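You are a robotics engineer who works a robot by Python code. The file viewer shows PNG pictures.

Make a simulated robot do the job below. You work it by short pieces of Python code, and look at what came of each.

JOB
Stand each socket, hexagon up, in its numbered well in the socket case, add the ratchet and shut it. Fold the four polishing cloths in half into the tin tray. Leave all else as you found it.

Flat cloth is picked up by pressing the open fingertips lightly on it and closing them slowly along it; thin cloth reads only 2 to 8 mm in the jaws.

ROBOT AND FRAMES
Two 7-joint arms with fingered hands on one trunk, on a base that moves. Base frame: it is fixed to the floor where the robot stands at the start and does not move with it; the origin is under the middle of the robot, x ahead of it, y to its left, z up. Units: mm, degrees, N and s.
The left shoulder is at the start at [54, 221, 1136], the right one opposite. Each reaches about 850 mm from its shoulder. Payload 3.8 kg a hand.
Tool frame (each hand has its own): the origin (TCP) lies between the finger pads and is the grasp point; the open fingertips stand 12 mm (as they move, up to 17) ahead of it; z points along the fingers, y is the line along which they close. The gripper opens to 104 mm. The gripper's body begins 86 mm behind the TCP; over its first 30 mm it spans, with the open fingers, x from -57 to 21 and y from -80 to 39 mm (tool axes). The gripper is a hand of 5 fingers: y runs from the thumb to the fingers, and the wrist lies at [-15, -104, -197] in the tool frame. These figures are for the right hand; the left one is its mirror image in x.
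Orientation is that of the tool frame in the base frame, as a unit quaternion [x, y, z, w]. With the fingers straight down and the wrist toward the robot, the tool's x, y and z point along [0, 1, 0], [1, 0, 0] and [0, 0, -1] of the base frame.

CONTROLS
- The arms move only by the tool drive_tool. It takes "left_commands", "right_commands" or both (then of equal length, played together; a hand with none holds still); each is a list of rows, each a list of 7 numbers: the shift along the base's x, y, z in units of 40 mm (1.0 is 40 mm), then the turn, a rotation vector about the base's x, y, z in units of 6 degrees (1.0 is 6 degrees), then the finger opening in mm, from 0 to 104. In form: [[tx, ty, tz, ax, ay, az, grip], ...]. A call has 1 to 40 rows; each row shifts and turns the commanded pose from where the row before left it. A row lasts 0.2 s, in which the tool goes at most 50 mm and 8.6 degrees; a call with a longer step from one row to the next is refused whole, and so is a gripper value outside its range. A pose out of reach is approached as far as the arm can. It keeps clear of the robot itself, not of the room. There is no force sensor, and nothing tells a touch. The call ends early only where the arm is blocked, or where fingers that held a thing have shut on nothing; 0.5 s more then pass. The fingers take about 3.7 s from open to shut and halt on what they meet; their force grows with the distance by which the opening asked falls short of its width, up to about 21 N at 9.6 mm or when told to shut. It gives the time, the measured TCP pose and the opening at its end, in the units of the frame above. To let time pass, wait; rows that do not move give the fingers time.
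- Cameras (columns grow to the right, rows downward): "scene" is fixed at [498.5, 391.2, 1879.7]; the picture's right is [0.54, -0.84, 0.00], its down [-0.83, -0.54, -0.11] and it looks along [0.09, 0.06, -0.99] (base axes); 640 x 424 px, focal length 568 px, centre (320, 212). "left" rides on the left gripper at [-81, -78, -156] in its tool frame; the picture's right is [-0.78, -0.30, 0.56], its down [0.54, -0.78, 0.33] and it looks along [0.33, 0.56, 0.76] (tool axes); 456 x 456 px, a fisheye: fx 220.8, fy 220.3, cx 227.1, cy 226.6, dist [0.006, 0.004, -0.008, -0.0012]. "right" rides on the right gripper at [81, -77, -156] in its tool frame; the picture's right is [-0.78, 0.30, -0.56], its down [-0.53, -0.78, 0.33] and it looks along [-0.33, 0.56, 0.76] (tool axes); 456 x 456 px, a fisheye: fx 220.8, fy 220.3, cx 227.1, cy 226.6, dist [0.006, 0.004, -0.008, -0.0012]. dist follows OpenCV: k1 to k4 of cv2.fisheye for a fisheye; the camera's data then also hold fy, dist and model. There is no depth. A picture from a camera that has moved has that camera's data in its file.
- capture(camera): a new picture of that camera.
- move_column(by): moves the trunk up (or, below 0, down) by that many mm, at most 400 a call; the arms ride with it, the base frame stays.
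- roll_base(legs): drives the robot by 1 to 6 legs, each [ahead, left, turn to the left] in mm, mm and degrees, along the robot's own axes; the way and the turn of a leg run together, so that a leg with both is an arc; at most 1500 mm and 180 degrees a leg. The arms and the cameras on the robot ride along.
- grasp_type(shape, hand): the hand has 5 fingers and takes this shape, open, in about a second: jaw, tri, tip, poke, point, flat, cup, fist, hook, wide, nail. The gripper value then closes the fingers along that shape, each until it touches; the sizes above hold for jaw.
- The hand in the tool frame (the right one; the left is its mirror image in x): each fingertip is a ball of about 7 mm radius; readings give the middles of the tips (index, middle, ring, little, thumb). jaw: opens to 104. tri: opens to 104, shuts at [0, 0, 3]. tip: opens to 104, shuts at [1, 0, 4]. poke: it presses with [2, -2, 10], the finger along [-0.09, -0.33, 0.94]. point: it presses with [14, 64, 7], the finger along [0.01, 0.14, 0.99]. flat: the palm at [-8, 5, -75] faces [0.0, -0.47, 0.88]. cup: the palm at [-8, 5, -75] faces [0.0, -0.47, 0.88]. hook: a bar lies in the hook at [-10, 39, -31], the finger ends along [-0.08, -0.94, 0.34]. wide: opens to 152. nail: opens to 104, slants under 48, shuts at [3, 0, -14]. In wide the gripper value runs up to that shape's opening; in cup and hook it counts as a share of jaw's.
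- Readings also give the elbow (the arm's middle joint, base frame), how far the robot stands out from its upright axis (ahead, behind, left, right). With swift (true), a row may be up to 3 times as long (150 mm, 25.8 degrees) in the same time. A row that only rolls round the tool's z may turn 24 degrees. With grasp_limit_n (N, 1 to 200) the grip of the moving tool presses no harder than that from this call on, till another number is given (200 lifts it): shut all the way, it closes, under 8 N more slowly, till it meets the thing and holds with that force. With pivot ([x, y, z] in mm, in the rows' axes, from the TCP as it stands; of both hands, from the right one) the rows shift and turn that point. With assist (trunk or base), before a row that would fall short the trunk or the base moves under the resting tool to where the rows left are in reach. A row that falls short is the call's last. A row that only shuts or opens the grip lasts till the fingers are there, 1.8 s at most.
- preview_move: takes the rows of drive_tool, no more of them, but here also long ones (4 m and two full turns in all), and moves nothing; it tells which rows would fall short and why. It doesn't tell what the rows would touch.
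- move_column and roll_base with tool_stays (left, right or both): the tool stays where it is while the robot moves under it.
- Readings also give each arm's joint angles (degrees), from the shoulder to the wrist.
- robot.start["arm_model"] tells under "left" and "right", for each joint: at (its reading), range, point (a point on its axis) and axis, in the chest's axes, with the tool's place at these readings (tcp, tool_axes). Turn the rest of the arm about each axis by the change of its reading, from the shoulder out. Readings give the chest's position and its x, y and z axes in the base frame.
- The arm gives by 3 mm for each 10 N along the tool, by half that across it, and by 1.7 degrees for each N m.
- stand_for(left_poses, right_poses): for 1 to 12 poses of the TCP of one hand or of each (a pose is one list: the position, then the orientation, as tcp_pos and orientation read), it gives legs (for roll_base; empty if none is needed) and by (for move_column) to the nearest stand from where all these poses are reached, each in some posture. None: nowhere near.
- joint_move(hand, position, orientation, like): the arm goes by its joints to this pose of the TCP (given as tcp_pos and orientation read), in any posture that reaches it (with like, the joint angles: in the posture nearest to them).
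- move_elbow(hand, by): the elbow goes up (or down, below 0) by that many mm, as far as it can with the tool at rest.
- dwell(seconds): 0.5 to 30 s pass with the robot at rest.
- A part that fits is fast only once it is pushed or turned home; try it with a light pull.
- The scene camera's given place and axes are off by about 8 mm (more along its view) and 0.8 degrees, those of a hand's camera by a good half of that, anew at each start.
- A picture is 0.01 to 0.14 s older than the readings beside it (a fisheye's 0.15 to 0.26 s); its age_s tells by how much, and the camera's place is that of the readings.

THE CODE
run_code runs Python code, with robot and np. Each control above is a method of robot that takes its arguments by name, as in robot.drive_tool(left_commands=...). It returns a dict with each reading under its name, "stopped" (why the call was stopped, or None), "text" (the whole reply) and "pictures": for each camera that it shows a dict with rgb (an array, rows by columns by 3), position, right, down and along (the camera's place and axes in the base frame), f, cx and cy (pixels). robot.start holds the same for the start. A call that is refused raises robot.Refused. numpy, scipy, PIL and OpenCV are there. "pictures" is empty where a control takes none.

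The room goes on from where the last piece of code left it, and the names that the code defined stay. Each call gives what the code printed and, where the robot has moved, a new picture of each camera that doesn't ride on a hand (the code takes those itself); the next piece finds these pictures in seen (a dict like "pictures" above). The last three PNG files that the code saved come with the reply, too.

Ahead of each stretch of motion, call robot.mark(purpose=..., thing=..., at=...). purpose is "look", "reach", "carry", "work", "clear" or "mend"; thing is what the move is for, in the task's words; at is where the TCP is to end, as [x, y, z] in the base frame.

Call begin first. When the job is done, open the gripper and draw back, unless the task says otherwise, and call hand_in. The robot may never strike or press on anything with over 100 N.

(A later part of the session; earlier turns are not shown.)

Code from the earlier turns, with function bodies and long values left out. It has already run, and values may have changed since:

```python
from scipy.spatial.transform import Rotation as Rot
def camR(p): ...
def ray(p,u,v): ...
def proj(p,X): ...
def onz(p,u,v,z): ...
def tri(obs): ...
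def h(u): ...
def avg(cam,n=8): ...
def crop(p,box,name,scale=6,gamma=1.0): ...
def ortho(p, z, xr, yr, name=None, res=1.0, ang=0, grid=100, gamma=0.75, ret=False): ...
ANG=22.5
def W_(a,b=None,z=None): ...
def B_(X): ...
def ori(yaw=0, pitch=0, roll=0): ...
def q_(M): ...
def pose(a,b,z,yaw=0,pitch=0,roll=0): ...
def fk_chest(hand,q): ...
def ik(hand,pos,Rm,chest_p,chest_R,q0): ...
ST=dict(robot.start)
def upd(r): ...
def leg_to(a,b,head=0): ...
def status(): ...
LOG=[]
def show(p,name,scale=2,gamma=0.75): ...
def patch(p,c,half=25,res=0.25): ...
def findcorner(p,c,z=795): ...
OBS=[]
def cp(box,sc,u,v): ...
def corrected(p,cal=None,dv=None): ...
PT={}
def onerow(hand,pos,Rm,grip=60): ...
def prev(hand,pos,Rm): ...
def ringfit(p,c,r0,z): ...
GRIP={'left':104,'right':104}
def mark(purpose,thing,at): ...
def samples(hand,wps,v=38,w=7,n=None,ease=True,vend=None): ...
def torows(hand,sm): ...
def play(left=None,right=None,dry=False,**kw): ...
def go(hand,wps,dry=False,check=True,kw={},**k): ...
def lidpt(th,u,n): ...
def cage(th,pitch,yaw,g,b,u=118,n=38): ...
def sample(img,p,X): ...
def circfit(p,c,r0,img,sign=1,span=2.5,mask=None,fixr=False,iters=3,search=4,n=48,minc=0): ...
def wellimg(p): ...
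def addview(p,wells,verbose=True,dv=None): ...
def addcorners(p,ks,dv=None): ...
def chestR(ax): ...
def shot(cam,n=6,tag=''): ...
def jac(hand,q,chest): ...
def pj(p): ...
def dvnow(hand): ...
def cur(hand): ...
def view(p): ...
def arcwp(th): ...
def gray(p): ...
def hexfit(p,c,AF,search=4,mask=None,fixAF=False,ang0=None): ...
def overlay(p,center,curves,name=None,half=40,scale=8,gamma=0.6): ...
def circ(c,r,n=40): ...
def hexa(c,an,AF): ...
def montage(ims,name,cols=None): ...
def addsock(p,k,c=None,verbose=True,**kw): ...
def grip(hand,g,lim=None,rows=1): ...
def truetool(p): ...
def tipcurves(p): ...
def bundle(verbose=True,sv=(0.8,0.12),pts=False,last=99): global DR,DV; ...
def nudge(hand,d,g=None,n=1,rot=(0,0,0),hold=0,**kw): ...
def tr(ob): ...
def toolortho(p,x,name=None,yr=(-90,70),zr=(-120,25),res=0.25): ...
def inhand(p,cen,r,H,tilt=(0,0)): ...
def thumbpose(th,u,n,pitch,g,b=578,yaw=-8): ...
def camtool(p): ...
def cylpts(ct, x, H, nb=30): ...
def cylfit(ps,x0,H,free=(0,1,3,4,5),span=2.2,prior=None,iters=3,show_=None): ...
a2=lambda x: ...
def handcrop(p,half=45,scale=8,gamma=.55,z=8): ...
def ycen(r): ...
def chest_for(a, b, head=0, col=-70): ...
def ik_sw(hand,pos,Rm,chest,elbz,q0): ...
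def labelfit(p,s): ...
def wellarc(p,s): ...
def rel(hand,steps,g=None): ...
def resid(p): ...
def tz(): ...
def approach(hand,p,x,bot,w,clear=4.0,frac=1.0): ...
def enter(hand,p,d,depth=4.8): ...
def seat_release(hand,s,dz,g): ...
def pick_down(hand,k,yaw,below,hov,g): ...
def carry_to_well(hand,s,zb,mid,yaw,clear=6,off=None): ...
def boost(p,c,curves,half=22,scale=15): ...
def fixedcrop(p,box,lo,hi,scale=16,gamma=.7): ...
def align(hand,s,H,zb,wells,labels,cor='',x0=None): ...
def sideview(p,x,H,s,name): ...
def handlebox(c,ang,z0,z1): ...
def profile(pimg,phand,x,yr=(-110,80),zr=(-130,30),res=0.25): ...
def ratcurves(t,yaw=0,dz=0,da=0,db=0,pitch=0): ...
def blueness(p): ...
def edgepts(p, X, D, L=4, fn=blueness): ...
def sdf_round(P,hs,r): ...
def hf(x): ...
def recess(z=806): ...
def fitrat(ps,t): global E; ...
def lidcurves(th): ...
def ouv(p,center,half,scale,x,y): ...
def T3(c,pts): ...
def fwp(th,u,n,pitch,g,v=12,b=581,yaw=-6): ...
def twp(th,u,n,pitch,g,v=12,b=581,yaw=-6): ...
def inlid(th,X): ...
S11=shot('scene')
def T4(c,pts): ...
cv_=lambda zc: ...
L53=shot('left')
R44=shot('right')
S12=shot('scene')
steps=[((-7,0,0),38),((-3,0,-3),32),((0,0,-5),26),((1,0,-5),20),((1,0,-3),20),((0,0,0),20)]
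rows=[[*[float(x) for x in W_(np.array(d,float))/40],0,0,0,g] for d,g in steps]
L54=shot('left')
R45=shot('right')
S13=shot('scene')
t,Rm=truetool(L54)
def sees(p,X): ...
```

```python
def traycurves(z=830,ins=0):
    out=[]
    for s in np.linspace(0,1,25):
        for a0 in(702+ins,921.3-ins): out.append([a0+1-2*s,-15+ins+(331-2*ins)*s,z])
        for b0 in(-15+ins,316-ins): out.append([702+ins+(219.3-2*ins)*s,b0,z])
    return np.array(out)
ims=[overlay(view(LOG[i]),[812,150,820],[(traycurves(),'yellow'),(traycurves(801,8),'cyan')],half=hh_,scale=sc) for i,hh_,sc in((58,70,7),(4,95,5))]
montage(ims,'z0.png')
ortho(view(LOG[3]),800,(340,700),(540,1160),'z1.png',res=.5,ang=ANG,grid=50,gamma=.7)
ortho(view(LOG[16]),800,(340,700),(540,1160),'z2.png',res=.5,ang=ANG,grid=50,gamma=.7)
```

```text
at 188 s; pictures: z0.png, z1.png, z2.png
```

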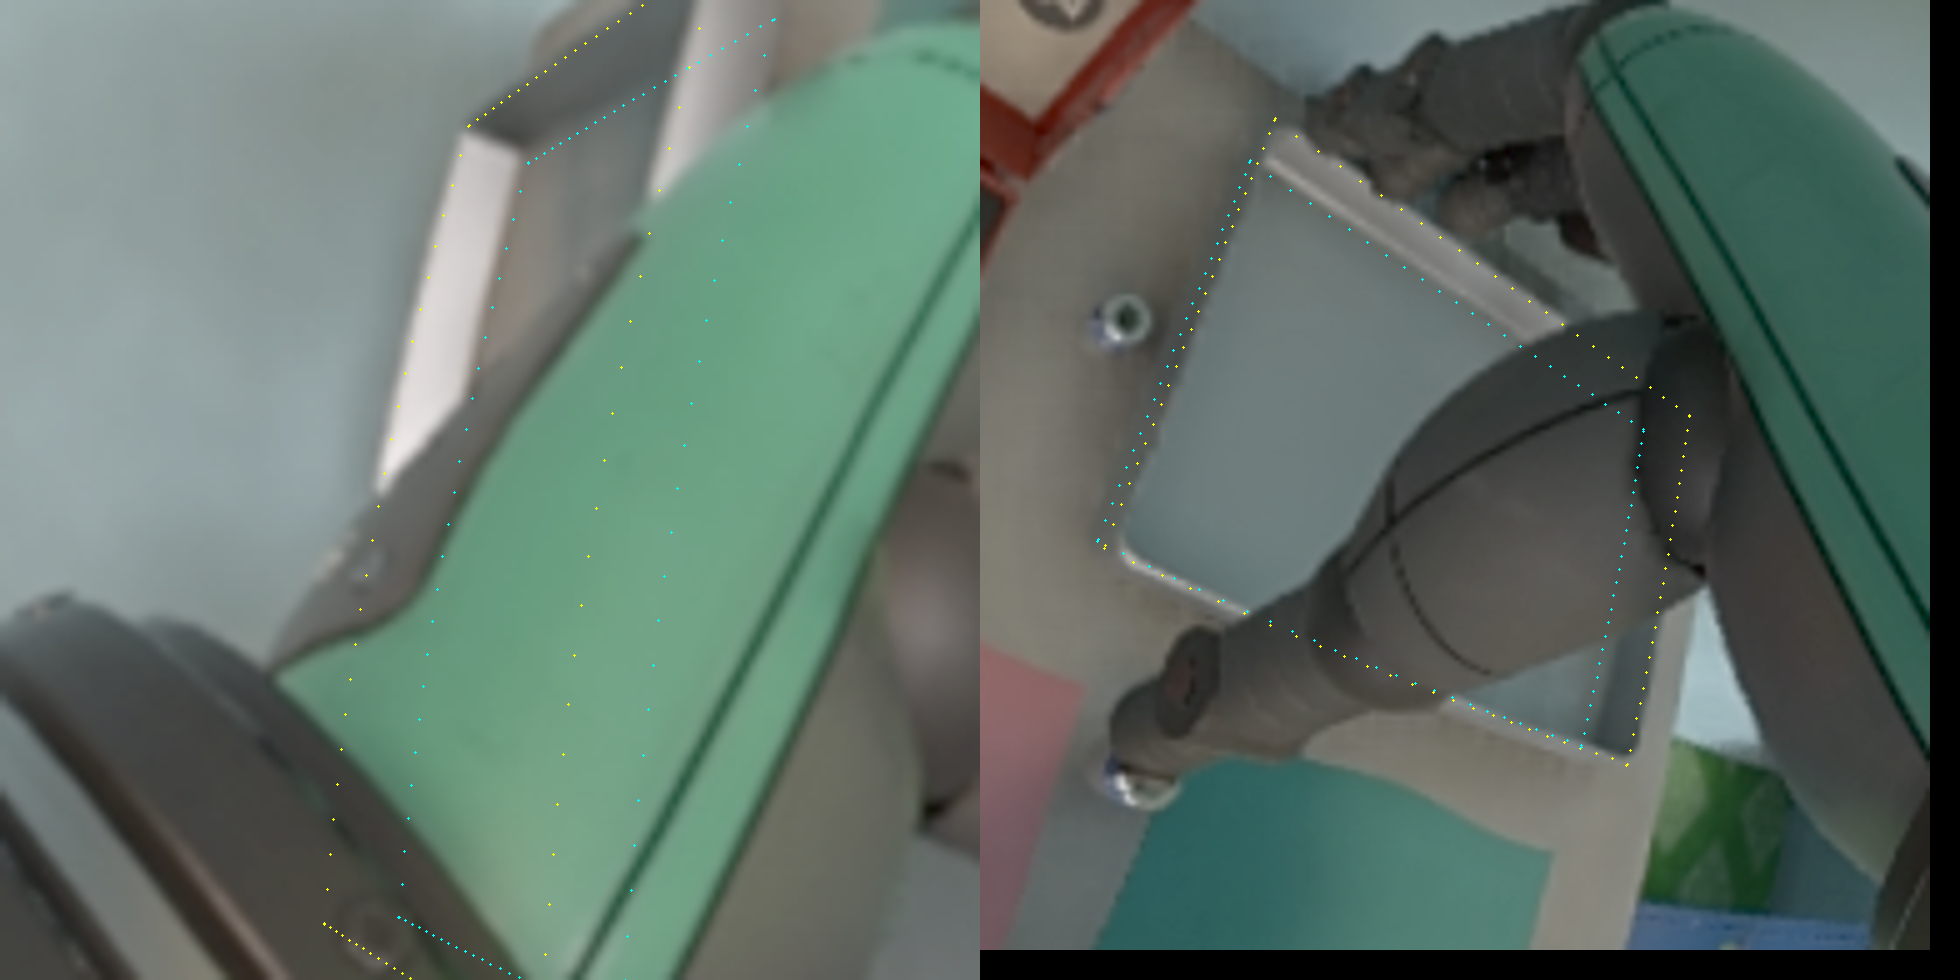

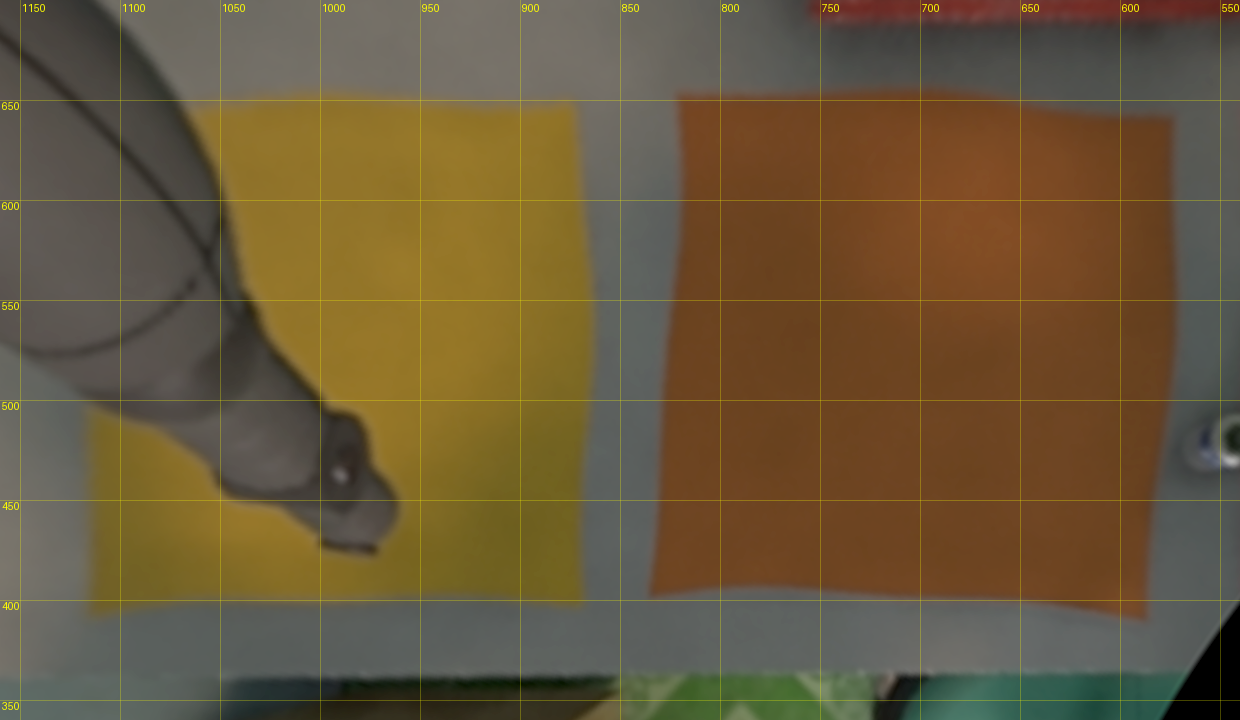

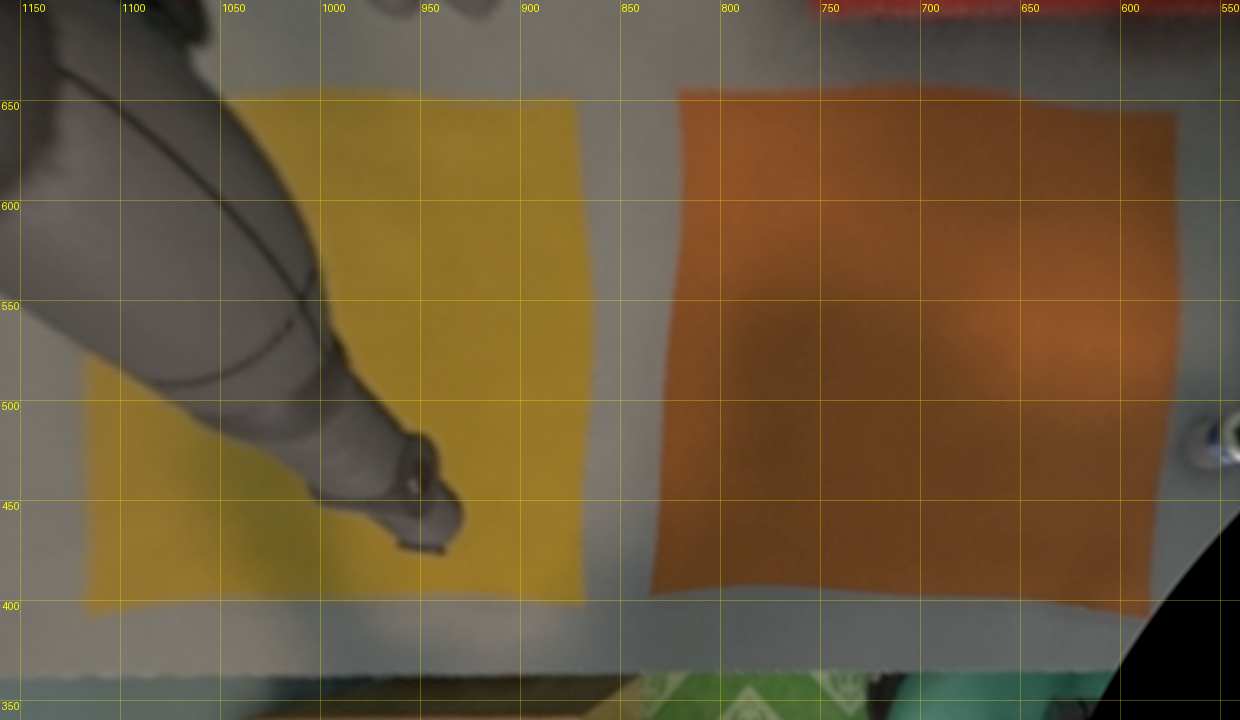

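```python
for p in LOG:
    if p['cam']!='scene' and abs(p['tips'][2][2])>30 and p['id']%2==0: print(p['id'],p['cam'],p['grip'],p['tips'][[0,1,4]].tolist(),end=' | ')
print()
def cori(side,yaw,pitch,lean=5): return ori(yaw,pitch)@Rot.from_euler('y',-lean if side=='left' else lean,degrees=True).as_matrix()
qL=np.array(ST['left_joint angles']);qR=np.array(ST['right_joint angles'])
def pair(c,yaw,pitch,sep=214):
    v=np.array([-np.sin(np.radians(yaw)),np.cos(np.radians(yaw)),0])*sep/2;c=np.array(c,float)
    return {'left':(c+v,cori('left',yaw,pitch)),'right':(c-v,cori('right',yaw,pitch))}
def chk(name,P,base,col):
    ch=chest_for(*base,col=col);s=name+' '
    for hd_,q0 in(('left',qL),('right',qR)):
        best=None
        for ez in(950,1000,1050,1100):
            q,e,m,j,el=ik_sw(hd_,*P[hd_],ch,ez+(col+70)*.8,q0)
            if best is None or (e<1)*100+m>best[0]: best=((e<1)*100+m,q,e,m,j,el)
        s+=f" {hd_[0]}: err {best[2]} margin {best[3]}(q{best[4]}) q {np.round(best[1]).astype(int).tolist()} elb {np.round(best[5]).astype(int).tolist()};"
    print(s)
for col in(0,):
    chk('orange',pair([522,700,810],-2.8,1),(111,490,0),col)
    for bb in(200,240):
        print(bb)
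        chk('pink',pair([524,412,810],0,1),(111,bb,0),col)
        chk('green',pair([525,119,810],-1.8,1),(111,bb,0),col)
        chk('hang',pair([890,150,930],0,20),(111,bb,0),col)
        chk('lay',pair([790,150,825],0,45),(111,bb,0),col)
    chk('yellow',pair([522,990,810],1,1),(111,610,0),col)
    chk('yellow',pair([522,990,810],1,1),(90,590,20),col)
```

```text
6 left 102.0 [[-8.6, 58.3, 2.7], [9.2, 59.4, 4.0], [-0.2, -59.9, 2.1]] | 8 right 56.0 [[9.3, 35.1, 4.0], [-9.3, 35.4, 4.4], [-0.4, -35.6, 3.2]] | 10 right 56.0 [[9.3, 35.1, 4.0], [-9.3, 35.4, 4.4], [-0.4, -35.6, 3.2]] | 12 left 102.0 [[-8.6, 58.3, 2.7], [9.2, 59.4, 4.0], [-0.2, -59.9, 2.1]] | 16 left 102.0 [[-8.6, 58.3, 2.7], [9.2, 59.4, 4.0], [-0.2, -59.9, 2.1]] | 18 right 27.6 [[9.5, 21.5, 3.7], [-9.1, 21.1, 4.1], [0.1, -22.1, 2.9]] | 20 right 24.7 [[9.7, 19.6, 4.3], [-9.1, 21.1, 4.1], [-0.5, -19.9, 2.7]] | 22 left 35.7 [[-8.5, 24.9, 4.0], [8.7, 25.5, 4.7], [0.3, -25.0, 3.3]] | 24 left 19.8 [[-9.1, 17.8, 4.7], [9.1, 18.7, 3.7], [-0.3, -17.4, 2.5]] | 26 right 25.3 [[8.0, 18.6, 4.1], [-8.9, 19.9, 4.5], [0.1, -20.5, 3.4]] | 30 right 24.5 [[8.0, 18.6, 4.1], [-8.9, 19.9, 4.5], [0.1, -20.5, 3.4]] | 32 right 24.5 [[8.0, 18.6, 4.1], [-8.9, 19.9, 4.5], [0.1, -20.5, 3.4]] | 34 right 25.5 [[8.0, 18.6, 4.1], [-8.9, 19.9, 4.5], [0.1, -20.5, 3.4]] | 36 right 25.5 [[8.0, 18.6, 4.1], [-8.9, 19.9, 4.5], [0.1, -20.5, 3.4]] | 38 right 25.5 [[8.0, 18.6, 4.1], [-8.9, 19.9, 4.5], [0.1, -20.5, 3.4]] | 40 right 25.5 [[8.0, 18.6, 4.1], [-8.9, 19.9, 4.5], [0.1, -20.5, 3.4]] | 42 left 31.0 [[-8.0, 22.8, 4.5], [9.1, 22.4, 3.8], [-0.3, -23.3, 3.0]] | 44 right 41.6 [[8.6, 28.0, 3.6], [-8.7, 27.5, 4.7], [-0.8, -29.2, 3.4]] | 46 right 48.1 [[8.8, 31.3, 3.8], [-9.0, 31.4, 4.6], [-0.2, -32.8, 3.3]] | 48 right 44.1 [[8.1, 28.8, 4.6], [-9.2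, 29.1, 4.4], [-0.4, -29.7, 3.2]] | 50 right 28.3 [[7.5, 22.3, 4.0], [-8.9, 20.8, 3.8], [0.3, -23.2, 3.5]] | 52 left 26.8 [[-9.6, 18.9, 3.6], [8.0, 18.5, 4.8], [0.3, -20.8, 3.1]] | 54 left 10.8 [[-9.0, 11.7, 4.4], [9.5, 10.1, 3.4], [0.4, -14.0, 2.7]] | 56 left 10.8 [[-9.0, 11.7, 4.4], [9.5, 10.1, 3.4], [0.4, -14.0, 2.7]] | 58 left 24.7 [[-9.1, 19.3, 4.2], [9.3, 18.6, 4.1], [-0.8, -19.7, 2.9]] | 60 left 8.2 [[-8.1, 8.7, 4.0], [9.2, 10.9, 2.8], [-0.2, -10.8, 1.7]] | 62 left 5.9 [[-9.0, 9.0, 4.6], [9.2, 10.9, 2.8], [-0.8, -12.2, 3.5]] | 64 left 5.9 [[-9.0, 9.0, 4.6], [9.2, 10.9, 2.8], [-0.8, -12.2, 3.5]] | 66 left 26.2 [[-8.9, 19.9, 3.7], [7.9, 21.0, 4.1], [-0.5, -22.3, 2.9]] | 68 left 9.3 [[-8.7, 12.5, 5.0], [7.6, 13.1, 3.8], [0.4, -14.5, 2.5]] | 70 left 11.2 [[-9.0, 11.7, 3.0], [7.6, 12.2, 4.1], [0.4, -14.5, 2.5]] | 72 left 10.3 [[-9.0, 11.7, 3.0], [8.8, 12.2, 3.7], [-0.1, -14.4, 2.8]] | 74 left 23.9 [[-9.7, 20.8, 4.3], [9.2, 20.0, 4.5], [0.9, -20.4, 2.6]] | 76 right 29.3 [[8.8, 20.9, 3.8], [-8.9, 21.4, 4.6], [0.3, -21.1, 3.2]] | 78 left 31.2 [[-7.9, 24.4, 3.7], [9.1, 23.5, 3.5], [-0.1, -24.8, 2.9]] | 80 left 31.2 [[-7.9, 24.4, 3.7], [9.1, 23.5, 3.5], [-0.1, -24.8, 2.9]] | 82 right 26.0 [[8.8, 20.9, 3.8], [-9.2, 20.8, 4.3], [0.1, -22.2, 2.7]] | 84 right 39.1 [[8.4, 26.7, 4.2], [-8.7, 26.8, 3.8], [0.0, -28.0, 3.0]] | 86 right 33.6 [[9.2, 24.6, 3.5], [-8.6, 24.7, 3.2], [0.1, -25.1, 3.2]] | 88 right 22.4 [[8.1, 17.8, 3.1], [-8.1, 17.8, 4.7], [-0.3, -19.2, 3.5]] | 90 right 22.4 [[8.1, 17.8, 3.1], [-8.1, 17.8, 4.7], [-0.3, -19.2, 3.5]] | 92 left 31.2 [[-7.9, 24.4, 3.7], [9.1, 23.5, 3.5], [-0.1, -24.8, 2.9]] | 94 right 35.5 [[9.7, 24.8, 4.2], [-8.5, 24.7, 4.2], [-0.1, -27.6, 3.7]] | 96 right 34.0 [[8.8, 24.7, 4.0], [-8.5, 24.7, 4.2], [0.2, -25.6, 3.1]] | 98 right 19.9 [[8.7, 15.9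, 4.2], [-8.9, 15.7, 4.1], [-0.2, -18.1, 2.8]] | 100 right 19.9 [[8.7, 15.9, 4.2], [-8.9, 15.7, 4.1], [-0.2, -18.1, 2.8]] | 102 right 33.8 [[8.8, 23.8, 4.3], [-7.9, 24.1, 4.5], [-0.2, -24.7, 3.1]] | 106 left 30.2 [[-7.9, 22.8, 4.7], [8.9, 23.0, 3.8], [-0.1, -23.2, 2.5]] | 108 left 16.3 [[-8.5, 15.0, 4.8], [9.4, 14.8, 3.4], [0.1, -15.6, 3.2]] | 112 right 34.0 [[8.8, 23.8, 4.3], [-7.9, 24.1, 4.5], [-0.2, -24.7, 3.1]] | 114 left 25.5 [[-8.0, 18.3, 3.8], [9.3, 17.2, 2.9], [-0.2, -19.7, 2.2]] | 118 right 34.0 [[8.8, 23.8, 4.3], [-7.9, 24.1, 4.5], [-0.2, -24.7, 3.1]] | 120 left 40.3 [[-8.7, 25.5, 3.8], [7.9, 31.1, 4.9], [0.0, -27.2, 2.5]] | 124 right 34.0 [[8.8, 23.8, 4.3], [-7.9, 24.1, 4.5], [-0.2, -24.7, 3.1]] | 
orange  l: err 0.0 margin 14(q4) q [30, 97, -51, 130, 43, -34, 60] elb [176, 1003, 1156]; r: err 0.0 margin 26(q2) q [105, 3, -117, 109, -131, 76, -56] elb [456, 279, 1156];
200
pink  l: err 0.0 margin 13(q4) q [34, 97, -55, 131, 40, -35, 65] elb [173, 713, 1156]; r: err 0.0 margin 27(q2) q [105, 4, -117, 109, -132, 73, -59] elb [456, -16, 1156];
green  l: err 0.0 margin 17(q4) q [66, 40, -84, 127, 23, -83, 86] elb [367, 586, 1006]; r: err 0.0 margin 7(q4) q [21, 65, -38, 137, -155, 70, -114] elb [215, -280, 1006];
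hang  l: err 0.0 margin 39(q2) q [93, 16, -90, 54, 42, -42, 61] elb [451, 470, 1106]; r: err 0.0 margin 33(q3) q [106, 26, -114, 61, -123, 29, -115] elb [437, -128, 1156];
lay  l: err 0.0 margin 53(q2) q [70, 30, -93, 84, -28, -55, 111] elb [398, 539, 1006]; r: err 0.0 margin -32(q5) q [108, 23, -151, 89, -196, 61, -25] elb [439, -122, 1156];
240
pink  l: err 0.0 margin 10(q4) q [-13, 97, -9, 134, 34, -41, 76] elb [203, 750, 1156]; r: err 0.0 margin 28(q5) q [105, 12, -118, 115, -136, 73, -59] elb [454, -16, 1156];
green  l: err 0.0 margin 22(q4) q [69, 32, -88, 122, 24, -86, 90] elb [393, 589, 1006]; r: err 0.0 margin 7(q4) q [1, 66, -16, 137, -152, 65, -123] elb [176, -245, 1006];
hang  l: err 0.0 margin 32(q2) q [93, 9, -90, 48, 41, -43, 62] elb [455, 476, 1106]; r: err 0.0 margin 35(q5) q [92, 33, -88, 61, -129, 36, -132] elb [423, -117, 1106];
lay  l: err 0.0 margin 46(q2) q [72, 23, -95, 81, -26, -57, 111] elb [411, 548, 1006]; r: err 0.0 margin -37(q5) q [109, 29, -152, 90, -201, 59, -23] elb [427, -109, 1156];
yellow  l: err 0.0 margin 35(q4) q [73, 105, -92, 109, 89, -24, 6] elb [120, 1120, 1156]; r: err 0.0 margin 2(q2) q [69, -21, -88, 70, -159, 87, -89] elb [391, 521, 1006];
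yellow  l: err 0.0 margin 15(q3) q [114, 63, -132, 89, 106, -23, -2] elb [121, 1102, 1156]; r: err 0.0 margin 22(q5) q [83, -1, -96, 81, -142, 88, -72] elb [467, 528, 1056];
at 188 s; pictures: none, as the robot has not moved
```

```python
def chk1(name,P,base,col,hd_='right',q0=None,ezs=(950,1000,1050,1100)):
    ch=chest_for(*base,col=col);s=name+' '
    for ez in ezs:
        q,e,m,j,el=ik_sw(hd_,*P[hd_],ch,ez+(col+70)*.8,qR if q0 is None else q0)
        s+=f" | e{e} m{m}(q{j}) {np.round(q[[1,3,4,5,6]]).astype(int).tolist()}"
    print(s)
for col,ba in((0,111),(-70,60)):
  for bb in(150,200,250):
    print('col',col,'base',ba,bb)
    for pt in(0,15,30):
        chk1(f'hang{pt}',pair([885,150,925],0,pt),(ba,bb,0),col)
    for pt in(0,15,25,35):
        chk1(f'lay{pt}',pair([790,150,822],0,pt),(ba,bb,0),col)
```

```text
col 0 base 111 150
hang0  | e4.0 m-17(q5) [-7, 25, -181, 63, -170] | e2.5 m-17(q5) [-7, 22, -181, 61, -170] | e0.7 m-15(q5) [-7, 17, -179, 59, -170] | e0.9 m-30(q3) [-7, 18, -3, 43, -170]
hang15  | e0.0 m-5(q5) [3, 55, -169, 58, -159] | e0.0 m19(q5) [17, 55, -145, 52, -141] | e0.0 m35(q5) [21, 55, -129, 44, -130] | e0.0 m33(q3) [18, 55, -113, 34, -121]
hang30  | e0.0 m-5(q5) [21, 68, -169, 44, -130] | e0.0 m2(q5) [26, 68, -162, 41, -113] | e0.0 m6(q5) [27, 68, -158, 37, -97] | e0.0 m10(q5) [23, 68, -154, 33, -80]
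lay0  | e0.0 m22(q5) [24, 70, -142, 63, -137] | e0.0 m34(q5) [28, 70, -130, 55, -128] | e0.0 m44(q3) [28, 70, -119, 47, -120] | e0.0 m22(q3) [23, 70, -106, 36, -114]
lay15  | e0.0 m6(q5) [32, 82, -158, 52, -118] | e0.0 m12(q5) [34, 82, -152, 47, -106] | e0.0 m16(q5) [33, 82, -148, 42, -93] | e0.0 m18(q5) [27, 82, -146, 36, -78]
lay25  | e0.0 m-10(q5) [36, 87, -174, 48, -103] | e0.0 m-7(q5) [36, 87, -171, 46, -88] | e0.0 m-5(q5) [33, 87, -169, 44, -73] | e0.0 m-4(q5) [26, 87, -168, 42, -56]
lay35  | e0.0 m-29(q5) [37, 88, -193, 47, -85] | e0.0 m-26(q5) [36, 88, -190, 49, -71] | e0.0 m-22(q5) [32, 88, -186, 51, -56] | e0.0 m-18(q5) [22, 88, -182, 52, -39]
col 0 base 111 200
hang0  | e2.7 m-14(q5) [-3, 29, -178, 65, -175] | e1.2 m-14(q5) [-3, 27, -178, 64, -176] | e0.0 m7(q7) [8, 25, -130, 58, -165] | e0.0 m7(q7) [6, 25, -50, 43, -165]
hang15  | e0.0 m3(q5) [11, 57, -161, 57, -161] | e0.0 m24(q5) [23, 57, -140, 50, -145] | e0.0 m38(q7) [27, 57, -125, 42, -134] | e0.0 m34(q3) [25, 57, -111, 32, -126]
hang30  | e0.0 m1(q5) [27, 70, -163, 41, -134] | e0.0 m5(q5) [32, 70, -159, 37, -117] | e0.0 m8(q5) [33, 70, -156, 33, -100] | e0.0 m8(q5) [30, 70, -156, 29, -81]
lay0  | e0.0 m25(q5) [30, 72, -139, 61, -142] | e0.0 m37(q5) [34, 72, -127, 53, -133] | e0.0 m45(q3) [34, 72, -117, 45, -125] | e0.0 m22(q3) [29, 72, -105, 34, -119]
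lay15  | e0.0 m10(q5) [38, 84, -154, 49, -123] | e0.0 m14(q5) [41, 84, -150, 44, -110] | e0.0 m16(q5) [40, 84, -148, 38, -97] | e0.0 m16(q5) [34, 84, -148, 32, -81]
lay25  | e0.0 m-8(q5) [42, 89, -172, 43, -107] | e0.0 m-7(q5) [43, 89, -171, 41, -91] | e0.0 m-7(q5) [40, 89, -171, 40, -75] | e0.0 m-8(q5) [33, 89, -172, 38, -56]
lay35  | e0.0 m-29(q5) [43, 90, -193, 41, -87] | e0.0 m-28(q5) [44, 90, -192, 44, -71] | e0.0 m-27(q5) [39, 90, -191, 46, -56] | e0.0 m-24(q5) [30, 90, -188, 48, -38]
col 0 base 111 250
hang0  | e2.6 m-11(q5) [1, 30, -175, 65, -180] | e1.1 m-10(q5) [2, 28, -174, 65, -181] | e0.0 m3(q7) [13, 26, -125, 58, -169] | e0.0 m2(q7) [12, 26, -50, 43, -170]
hang15  | e0.0 m6(q7) [16, 57, -156, 57, -166] | e0.0 m21(q7) [28, 57, -135, 48, -151] | e0.0 m31(q7) [32, 57, -121, 39, -141] | e0.0 m33(q3) [30, 57, -105, 30, -134]
hang30  | e0.0 m7(q5) [31, 70, -157, 38, -141] | e0.0 m10(q5) [38, 70, -154, 33, -123] | e0.0 m10(q5) [39, 70, -154, 29, -105] | e0.0 m7(q5) [35, 70, -157, 24, -83]
lay0  | e0.0 m24(q7) [34, 72, -136, 60, -148] | e0.0 m33(q7) [40, 72, -124, 52, -139] | e0.0 m40(q7) [40, 72, -113, 42, -132] | e0.0 m21(q3) [35, 72, -101, 32, -127]
lay15  | e0.0 m14(q5) [43, 85, -150, 45, -130] | e0.0 m17(q5) [47, 85, -147, 40, -116] | e0.0 m18(q5) [46, 85, -146, 34, -102] | e0.0 m16(q5) [40, 85, -148, 28, -84]
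lay25  | e0.0 m-4(q5) [47, 89, -168, 38, -112] | e0.0 m-6(q5) [49, 89, -170, 36, -95] | e0.0 m-9(q5) [47, 89, -173, 34, -77] | e0.0 m-13(q5) [40, 89, -177, 33, -56]
lay35  | e0.0 m-29(q5) [49, 90, -193, 35, -89] | e0.0 m-31(q5) [50, 90, -195, 38, -71] | e0.0 m-32(q5) [46, 90, -196, 41, -54] | e0.0 m-31(q5) [36, 90, -195, 44, -36]
col -70 base 60 150
hang0  | e21.8 m-16(q5) [-7, 15, -180, 63, -171] | e21.5 m5(q7) [-4, 13, -150, 61, -167] | e21.5 m6(q7) [-3, 12, -141, 60, -166] | e21.5 m8(q7) [-2, 11, -85, 55, -164]
hang15  | e0.8 m-19(q5) [-7, 43, -183, 61, -171] | e0.0 m6(q5) [4, 42, -158, 59, -158] | e0.0 m28(q7) [14, 42, -126, 50, -144] | e0.0 m34(q7) [13, 42, -97, 39, -138]
hang30  | e0.0 m-1(q5) [13, 62, -165, 49, -145] | e0.0 m11(q5) [22, 62, -153, 44, -128] | e0.0 m20(q5) [24, 62, -144, 39, -114] | e0.0 m27(q5) [22, 62, -137, 32, -100]
lay0  | e0.0 m22(q5) [19, 66, -142, 71, -144] | e0.0 m36(q7) [25, 66, -126, 63, -136] | e0.0 m42(q7) [26, 66, -112, 54, -130] | e0.0 m29(q3) [23, 66, -96, 44, -126]
lay15  | e0.0 m14(q5) [30, 81, -150, 58, -127] | e0.0 m21(q5) [33, 81, -143, 53, -117] | e0.0 m28(q5) [33, 81, -136, 46, -107] | e0.0 m26(q3) [29, 81, -131, 38, -96]
lay25  | e0.0 m1(q5) [35, 87, -163, 52, -114] | e0.0 m5(q5) [37, 87, -159, 49, -101] | e0.0 m8(q5) [35, 87, -156, 45, -88] | e0.0 m10(q5) [30, 87, -154, 40, -74]
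lay35  | e0.0 m-16(q5) [37, 91, -180, 48, -98] | e0.0 m-14(q5) [38, 91, -178, 48, -84] | e0.0 m-12(q5) [35, 91, -176, 48, -70] | e0.0 m-10(q5) [29, 91, -174, 46, -55]
col -70 base 60 200
hang0  | e18.1 m-14(q5) [-3, 16, -178, 64, -175] | e17.9 m-4(q5) [-2, 14, -168, 63, -174] | e17.7 m1(q7) [1, 12, -139, 60, -171] | e17.7 m2(q7) [3, 11, -82, 55, -170]
hang15  | e0.6 m-14(q5) [-3, 46, -178, 62, -176] | e0.0 m12(q7) [12, 45, -149, 58, -160] | e0.0 m24(q7) [20, 45, -121, 49, -148] | e0.0 m29(q7) [20, 45, -95, 38, -143]
hang30  | e0.0 m5(q5) [20, 64, -159, 47, -148] | e0.0 m15(q5) [28, 64, -149, 42, -132] | e0.0 m23(q5) [30, 64, -141, 35, -118] | e0.0 m29(q5) [28, 64, -135, 28, -103]
lay0  | e0.0 m24(q7) [25, 68, -139, 70, -148] | e0.0 m32(q7) [31, 68, -124, 62, -140] | e0.0 m38(q7) [32, 68, -110, 52, -134] | e0.0 m28(q3) [29, 68, -95, 42, -131]
lay15  | e0.0 m18(q5) [36, 83, -146, 56, -132] | e0.0 m24(q5) [40, 83, -140, 49, -121] | e0.0 m30(q5) [40, 83, -134, 43, -111] | e0.0 m25(q3) [35, 83, -130, 35, -100]
lay25  | e0.0 m4(q5) [41, 89, -160, 48, -118] | e0.0 m7(q5) [44, 89, -157, 44, -105] | e0.0 m8(q5) [42, 89, -156, 40, -91] | e0.0 m8(q5) [37, 89, -156, 36, -76]
lay35  | e0.0 m-14(q5) [44, 92, -178, 43, -101] | e0.0 m-14(q5) [45, 92, -178, 43, -86] | e0.0 m-14(q5) [43, 92, -178, 43, -71] | e0.0 m-14(q5) [36, 92, -178, 42, -54]
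col -70 base 60 250
hang0  | e17.6 m-11(q5) [1, 16, -175, 64, -180] | e17.3 m-9(q5) [2, 14, -173, 63, -180] | e17.2 m-4(q7) [6, 12, -136, 61, -176] | e17.2 m-3(q7) [7, 11, -79, 56, -175]
hang15  | e0.5 m-10(q5) [2, 46, -174, 63, -181] | e0.0 m7(q7) [17, 46, -144, 57, -165] | e0.0 m18(q7) [25, 46, -116, 47, -154] | e0.0 m22(q7) [25, 46, -90, 36, -150]
hang30  | e0.0 m11(q5) [25, 64, -153, 45, -154] | e0.0 m21(q5) [33, 64, -143, 39, -138] | e0.0 m28(q5) [36, 64, -136, 32, -124] | e0.0 m31(q3) [33, 64, -132, 24, -109]
lay0  | e0.0 m19(q7) [30, 68, -135, 69, -153] | e0.0 m26(q7) [37, 68, -120, 60, -146] | e0.0 m31(q7) [38, 68, -107, 51, -141] | e0.0 m27(q3) [34, 68, -91, 40, -138]
lay15  | e0.0 m22(q5) [41, 83, -142, 53, -138] | e0.0 m28(q5) [46, 83, -136, 46, -127] | e0.0 m33(q5) [46, 83, -131, 39, -117] | e0.0 m23(q3) [41, 83, -128, 31, -106]
lay25  | e0.0 m9(q5) [46, 89, -155, 44, -124] | e0.0 m10(q5) [49, 89, -154, 39, -110] | e0.0 m9(q5) [48, 89, -155, 35, -95] | e0.0 m6(q5) [43, 89, -158, 31, -77]
lay35  | e0.0 m-11(q5) [49, 93, -175, 38, -105] | e0.0 m-14(q5) [51, 93, -178, 37, -88] | e0.0 m-17(q5) [49, 93, -181, 37, -71] | e0.0 m-19(q5) [42, 93, -183, 37, -53]
at 188 s; pictures: none, as the robot has not moved
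```

```python
mark('clear','socket case lid',cur('left')[0]+[0,0,70])
r=upd(robot.move_column(by=70));print(r['text']);status()
print(robot.preview_move(left_commands=[[0,0,0,0,0,0,20]],right_commands=[[0,0,0,0,0,0,34]])['text'])
for hd_ in('left','right'):
    Rt=Rot.from_quat(ST[hd_+'_orientation']).as_matrix();print(hd_,np.round(np.array(ST[hd_+'_tcp_pos'])+np.array(ST[hd_+'_fingertips'])@Rt.T,1).tolist())
```

```text
time: 189.2
left_tcp_pos: [413.2, 796.6, 899.5]
left_orientation: [0.549, 0.723, 0.334, 0.253]
left_grip_width: 19.9
left_shape: tri
left_fingertips: [[-8.9, 17.2, 4.3], [8.1, 16.0, 3.6], [23.8, -8.0, -56.3], [35.7, -8.1, -62.1], [0.3, -17.9, 2.3]]
left_joint angles: [25.4, 36.7, -44.1, 118.8, -36.1, -47.8, 71.1]
left_elbow: [-91.9, 900.0, 905.0]
right_tcp_pos: [499.5, 572.6, 955.2]
right_orientation: [0.464, 0.886, 0.0, 0.004]
right_grip_width: 34.0
right_shape: tri
right_fingertips: [[8.8, 23.8, 4.3], [-7.9, 24.1, 4.5], [-24.9, -6.7, -57.0], [-36.9, -8.7, -61.1], [-0.2, -24.7, 3.1]]
right_joint angles: [88.7, 51.8, -75.1, 107.6, -119.8, 71.3, -135.2]
right_elbow: [319.2, 191.1, 1106.9]
trunk travel left (down, up): [-215.0, 242.0]
robot x, y, heading: [-84.6, 494.8, 22.3]
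stands out: [630.0, 360.0, 450.0, 500.0]
chest position: [-67.8, 499.9, 1141.2]
chest axes: [[0.9135, 0.3764, -0.1543], [-0.3809, 0.9246, 0.0001], [0.1427, 0.0587, 0.988]]
t 189.2 base [111.2 489.5] -0.2 chest [ 128.7  487.8 1141.2] bow 8.9
left [686.6 577.8 899.5] yaw/pitch/roll [-6.9 49.6  0.1] grip 19.9 tri q [ 25.4  36.7 -44.1 118.8 -36.1 -47.8  71.1] elb [259.5 866.7 905. ]
right [680.6 337.9 955.2] yaw/pitch/roll [12.2  0.2 -0.4] grip 34.0 tri q [  88.7   51.8  -75.1  107.6 -119.8   71.3 -135.2] elb [ 368.    54.4 1106.9]
every row is in reach
left fingertips at the last pose, as now bent (base frame): [[429.0, 792.0, 911.0], [424.0, 808.0, 910.0], [361.0, 807.0, 931.0], [353.0, 817.0, 934.0], [404.0, 794.0, 885.0]]
right fingertips at the last pose, as now bent (base frame): [[514.0, 594.0, 952.0], [524.0, 580.0, 952.0], [508.0, 548.0, 1013.0], [514.0, 538.0, 1019.0], [479.0, 558.0, 953.0]]
left [[429.5, 791.9, 909.8], [423.7, 807.9, 909.3], [360.5, 806.6, 930.0], [353.0, 816.8, 933.7], [403.6, 794.2, 884.4]]
right [[514.1, 593.4, 950.9], [523.8, 579.8, 950.8], [507.8, 548.5, 1012.3], [512.9, 537.5, 1016.5], [479.3, 558.4, 952.0]]
at 189 s; pictures: scene
```

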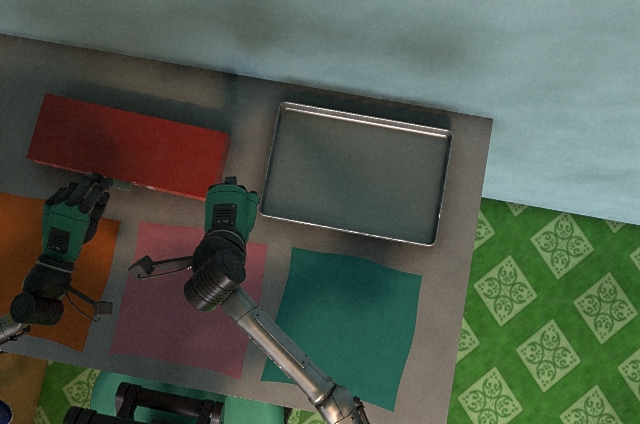

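```python
GRIP['left']=20
CL={'orange':dict(L=(527.3,826.5),R=(516.3,574.5)),'pink':dict(L=(523.3,537),R=(524,284.5)),'green':dict(L=(529,246),R=(521.5,-8.5))}
def clothframe(k,inset=19):
    L,R_=np.array(CL[k]['L']),np.array(CL[k]['R']);d=L-R_;c=(L+R_)/2
    return c,-np.degrees(np.arctan2(d[0],d[1])),np.linalg.norm(d)-2*inset
def twosm(wl,wr,**k):
    a=samples('left',wl,**k);b=samples('right',wr,**k);n=max(len(a),len(b))
    return samples('left',wl,n=n,**k),samples('right',wr,n=n,**k)
def camgap(sl,sr):
    g=[]
    for (p,Rm,_),(q,Rn,_) in zip(sl,sr):
        g.append(np.linalg.norm(p+B_(Rm@[-83,-80,-165])-q-B_(Rn@[83,-80,-165])))
    return np.round(g)
c,yw,sep=clothframe('orange');print(c,yw,sep)
P=pair([*c,845],yw,1,sep)
wl=[([610,700,895],cori('left',-4,25,3),56),(P['left'][0]+[3,-5,22],P['left'][1],56),(*P['left'],56,18)]
wr=[([600,470,935],cori('right',5,0,2),56),(P['right'][0]+[3,-7,25],P['right'][1],56),(*P['right'],56,18)]
sl,sr=twosm(wl,wr);print(camgap(sl,sr))
play(sl,sr,dry=True)
```

```text
[521.8 700.5] -2.499419596520719 214.23996511258878
[218. 200. 178. 157. 136. 113.  92.  81.  78.  78.  78.  78.]
12 rows: ['every row is in reach']
at 189 s; pictures: scene
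```

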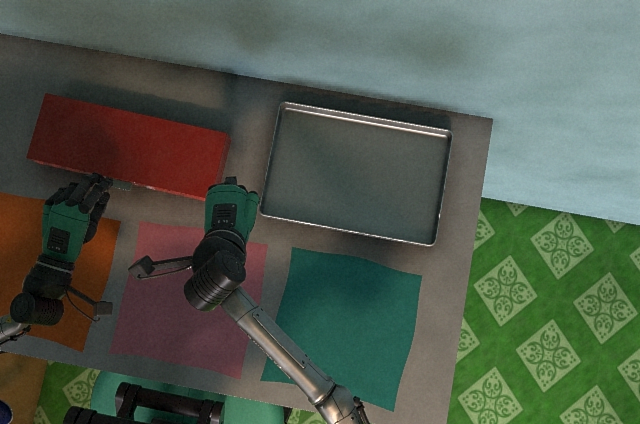

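```python
mark('reach','orange polishing cloth',P['left'][0])
play(sl,sr);status()
L55=shot('left');R46=shot('right');S14=shot('scene')
show(L55,'a1.png');show(R46,'a2.png')
addcorners(L55,'o_fr o_nr p_fl p_nl p_fr p_nr o_fl');addcorners(R46,'o_fl o_nl y_fr y_nr o_fr')
```

```text
["left joints allow a turn about the tool's z of: [360.0, -120.0]", "right joints allow a turn about the tool's z of: [270.0, -80.0]"]
t 192.1 base [111.3 489.5] -0.2 chest [ 127.9  487.8 1142.2] bow 8.8
left [525.6 807.3 849.2] yaw/pitch/roll [-2.4  1.7 -5.2] grip 54.1 tri q [  9.6 113.4 -30.3 133.9  41.8 -25.1  75.2] elb [ 193.   983.  1239.1]
right [516.8 591.8 843.1] yaw/pitch/roll [-2.6  0.7  4.7] grip 54.9 tri q [  82.4   11.1  -94.4  112.  -145.4   94.3  -75.5] elb [ 446.3  238.2 1052. ]
no o_nr [nan nan]
no p_fl None
no p_nl [nan nan]
no p_fr [nan nan]
no p_nr [nan nan]
no o_nl [nan nan]
no y_fr None
no y_nr [nan nan]
at 192 s; pictures: scene, a1.png, a2.png
```

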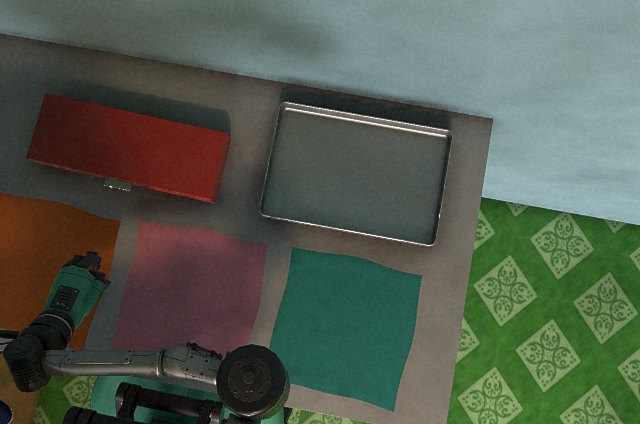

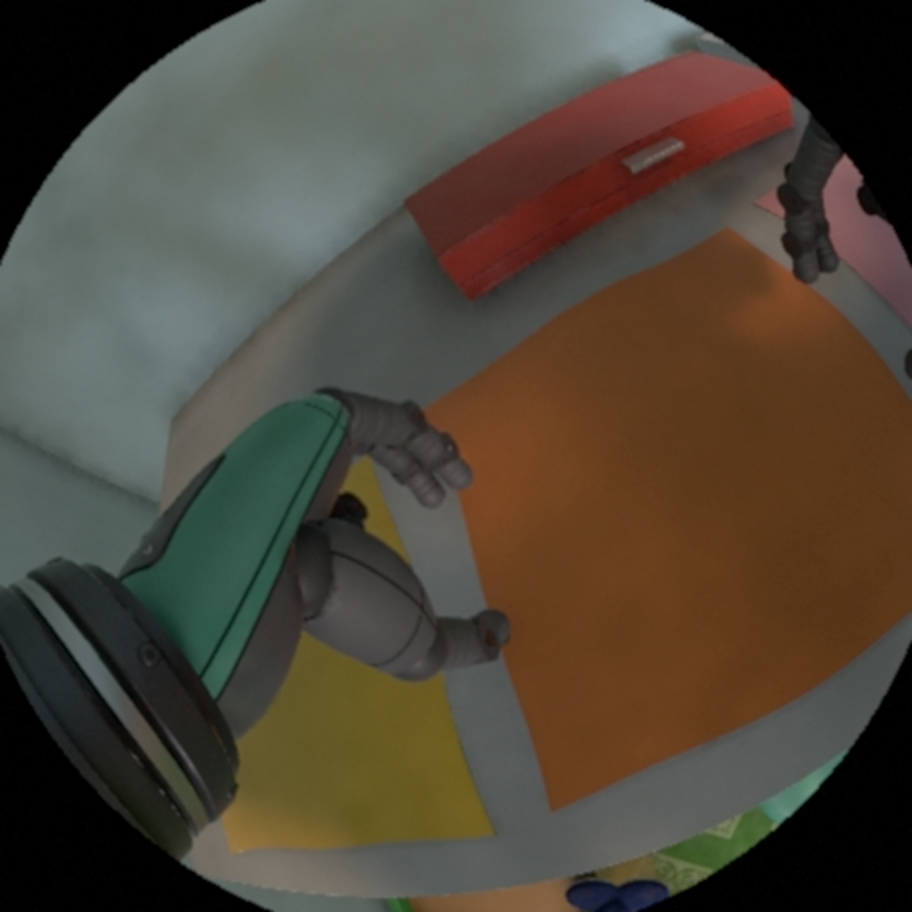

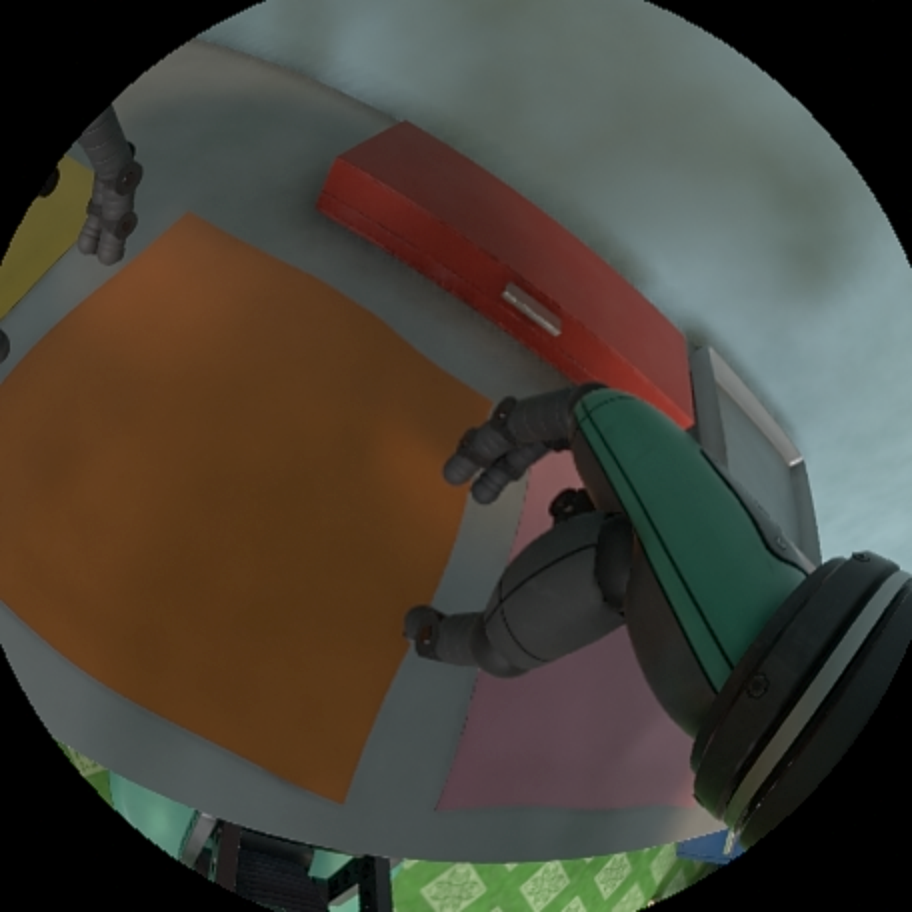

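```python
OBS[:]=[x for x in OBS if x[0] not in(L55['id'],R46['id'])]
addcorners(L55,'o_fr o_nl y_nr y_nl');addcorners(R46,'o_fl o_nr p_nl')
# the case has moved: tag nothing of it from now on
bundle(last=2)
for p in(L55,R46):
    t,Rm=truetool(p);print(p['cam'],t,cur(p['cam'])[0],[np.round(t+Rm@p['tips'][i],1) for i in(0,1,4)])
print(tz(),{k:np.round(PT[k],1) for k in PT if k[:2]=='o_'})
print(robot.preview_move(left_commands=[[0,0,0,0,0,0,56]],right_commands=[[0,0,0,0,0,0,56]])['text'])
for hd_ in('left','right'):
    Rt=Rot.from_quat(ST[hd_+'_orientation']).as_matrix();print(hd_,np.round(np.array(ST[hd_+'_tcp_pos'])+np.array(ST[hd_+'_fingertips'])@Rt.T,1).tolist())
```

```text
scene [ 3.68  4.55  5.65  0.29 -0.74 -0.4 ] 
left [-2.15 -6.23  2.72 -0.1  -0.02 -0.24] [-0.07 -0.2  -0.16 -0.39 -0.52 -0.03  0.18]
right [-1.09 -4.32  2.05 -0.14  0.21 -0.42] [ 0.37  0.08  0.03  0.17  0.43 -0.15  0.14]
126 left rms 0.07 [ 0.99  3.12 -2.26  0.28 -0.12  0.24] res [-0.34  0.13 -1.02  0.05  0.02  0.03] []
127 right rms 0.22 [0.32 0.79 1.1  0.11 0.1  0.06] res [ 0.5   0.54 -0.72 -0.06  0.02  0.  ] []
left [526.6 810.5 846.9] [526.9 810.3 848. ] [array([560.9, 799.7, 844.2]), array([561.4, 816.5, 843.4]), array([490.6, 811.1, 842.7])]
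right [517.1 592.6 844.2] [516.6 592.  844.9] [array([553.2, 600.2, 841.8]), array([552.2, 583.8, 839.7]), array([481.8, 595.5, 840.7])]
799.8131877489988 {'o_fl': array([653.5, 822. , 800.6]), 'o_fr': array([642.4, 572.7, 800.6]), 'o_nl': array([401.3, 835.8, 800.6]), 'o_nr': array([390.2, 587.3, 800.6])}
every row is in reach
left fingertips at the last pose, as now bent (base frame): [[213.0, 950.0, 846.0], [207.0, 966.0, 845.0], [159.0, 971.0, 902.0], [154.0, 983.0, 907.0], [143.0, 934.0, 845.0]]
right fingertips at the last pose, as now bent (base frame): [[281.0, 765.0, 840.0], [287.0, 749.0, 839.0], [255.0, 714.0, 897.0], [258.0, 702.0, 902.0], [218.0, 732.0, 840.0]]
left [[212.5, 950.0, 846.5], [206.6, 965.8, 845.5], [157.6, 970.8, 902.8], [153.1, 982.3, 907.5], [143.1, 933.9, 845.1]]
right [[281.5, 765.4, 840.7], [286.8, 749.8, 838.6], [254.1, 714.2, 897.8], [256.3, 702.0, 900.8], [217.2, 733.7, 839.5]]
at 192 s; pictures: scene
```

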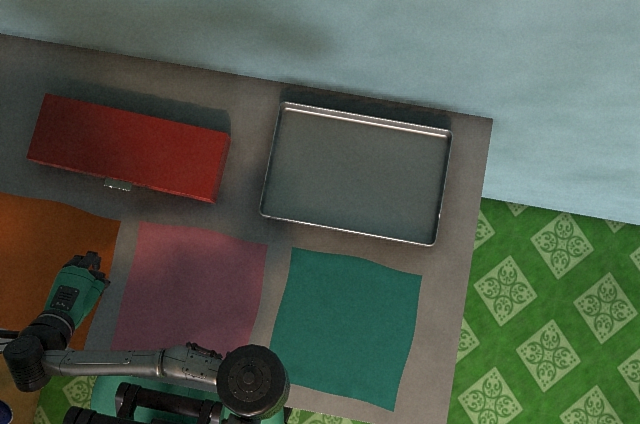

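```python
def rows_(steps):
    out=[]
    for s in steps:
        d,g=s[0],s[1];rot=s[2] if len(s)>2 else (0,0,0)
        out.append([*[float(x) for x in W_(np.array(d,float))/40],*[float(x) for x in W_(np.array(rot,float))/6],float(g)])
    return out
def drive2(l,r_,**kw):
    r=upd(robot.drive_tool(left_commands=rows_(l),right_commands=rows_(r_),**kw));GRIP['left']=l[-1][1];GRIP['right']=r_[-1][1]
    if r.get('stopped'): print('STOPPED',r['stopped'])
    return r
def told(hd_): return B_(np.array(ST[hd_+'_tcp_pos']))
def tipinfo():
    for hd_ in('left','right'): print(hd_,'told',told(hd_),'grip',ST[hd_+'_grip_width'],[ST[hd_+'_fingertips'][i] for i in(0,1,4)])
z0={k:told(k) for k in('left','right')}
fr=np.array([.25,.35,.25,.11,.04]);dl=np.array([0,-2.5,-37.2]);dr=np.array([0,.5,-34.5])
mark('reach','orange polishing cloth',[526.6,808,810])
drive2([(dl*f,56) for f in fr],[(dr*f,56) for f in fr]);tipinfo()
print('short of the aim',told('left')-z0['left']-dl,told('right')-z0['right']-dr);status()
L56=shot('left');R47=shot('right')
montage([handcrop(L56,half=70,scale=5),handcrop(R47,half=70,scale=5)],'b1.png')
```

```text
left told [524.8 804.3 815. ] grip 54.3 [[-9.2, 34.6, 4.6], [7.7, 34.5, 4.0], [0.4, -36.4, 3.1]]
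right told [517.2 591.9 810.7] grip 55.3 [[9.0, 35.7, 3.6], [-7.6, 35.4, 4.3], [1.1, -35.5, 3.2]]
short of the aim [-0.7 -0.6  3. ] [ 0.4 -0.3  2.1]
t 193.3 base [111.3 489.5] -0.2 chest [ 127.   487.3 1142.5] bow 8.7
left [524.8 804.3 815. ] yaw/pitch/roll [-2.6  1.6 -5.1] grip 54.3 tri q [  7.1 104.9 -31.1 131.3  35.5 -28.5  74.2] elb [ 195.6  995.2 1196.1]
right [517.2 591.9 810.7] yaw/pitch/roll [-2.6  0.9  4.7] grip 55.3 tri q [  80.2   10.8  -98.   109.5 -148.8   91.   -74. ] elb [ 442.5  240.  1040.1]
at 193 s; pictures: scene, b1.png
```

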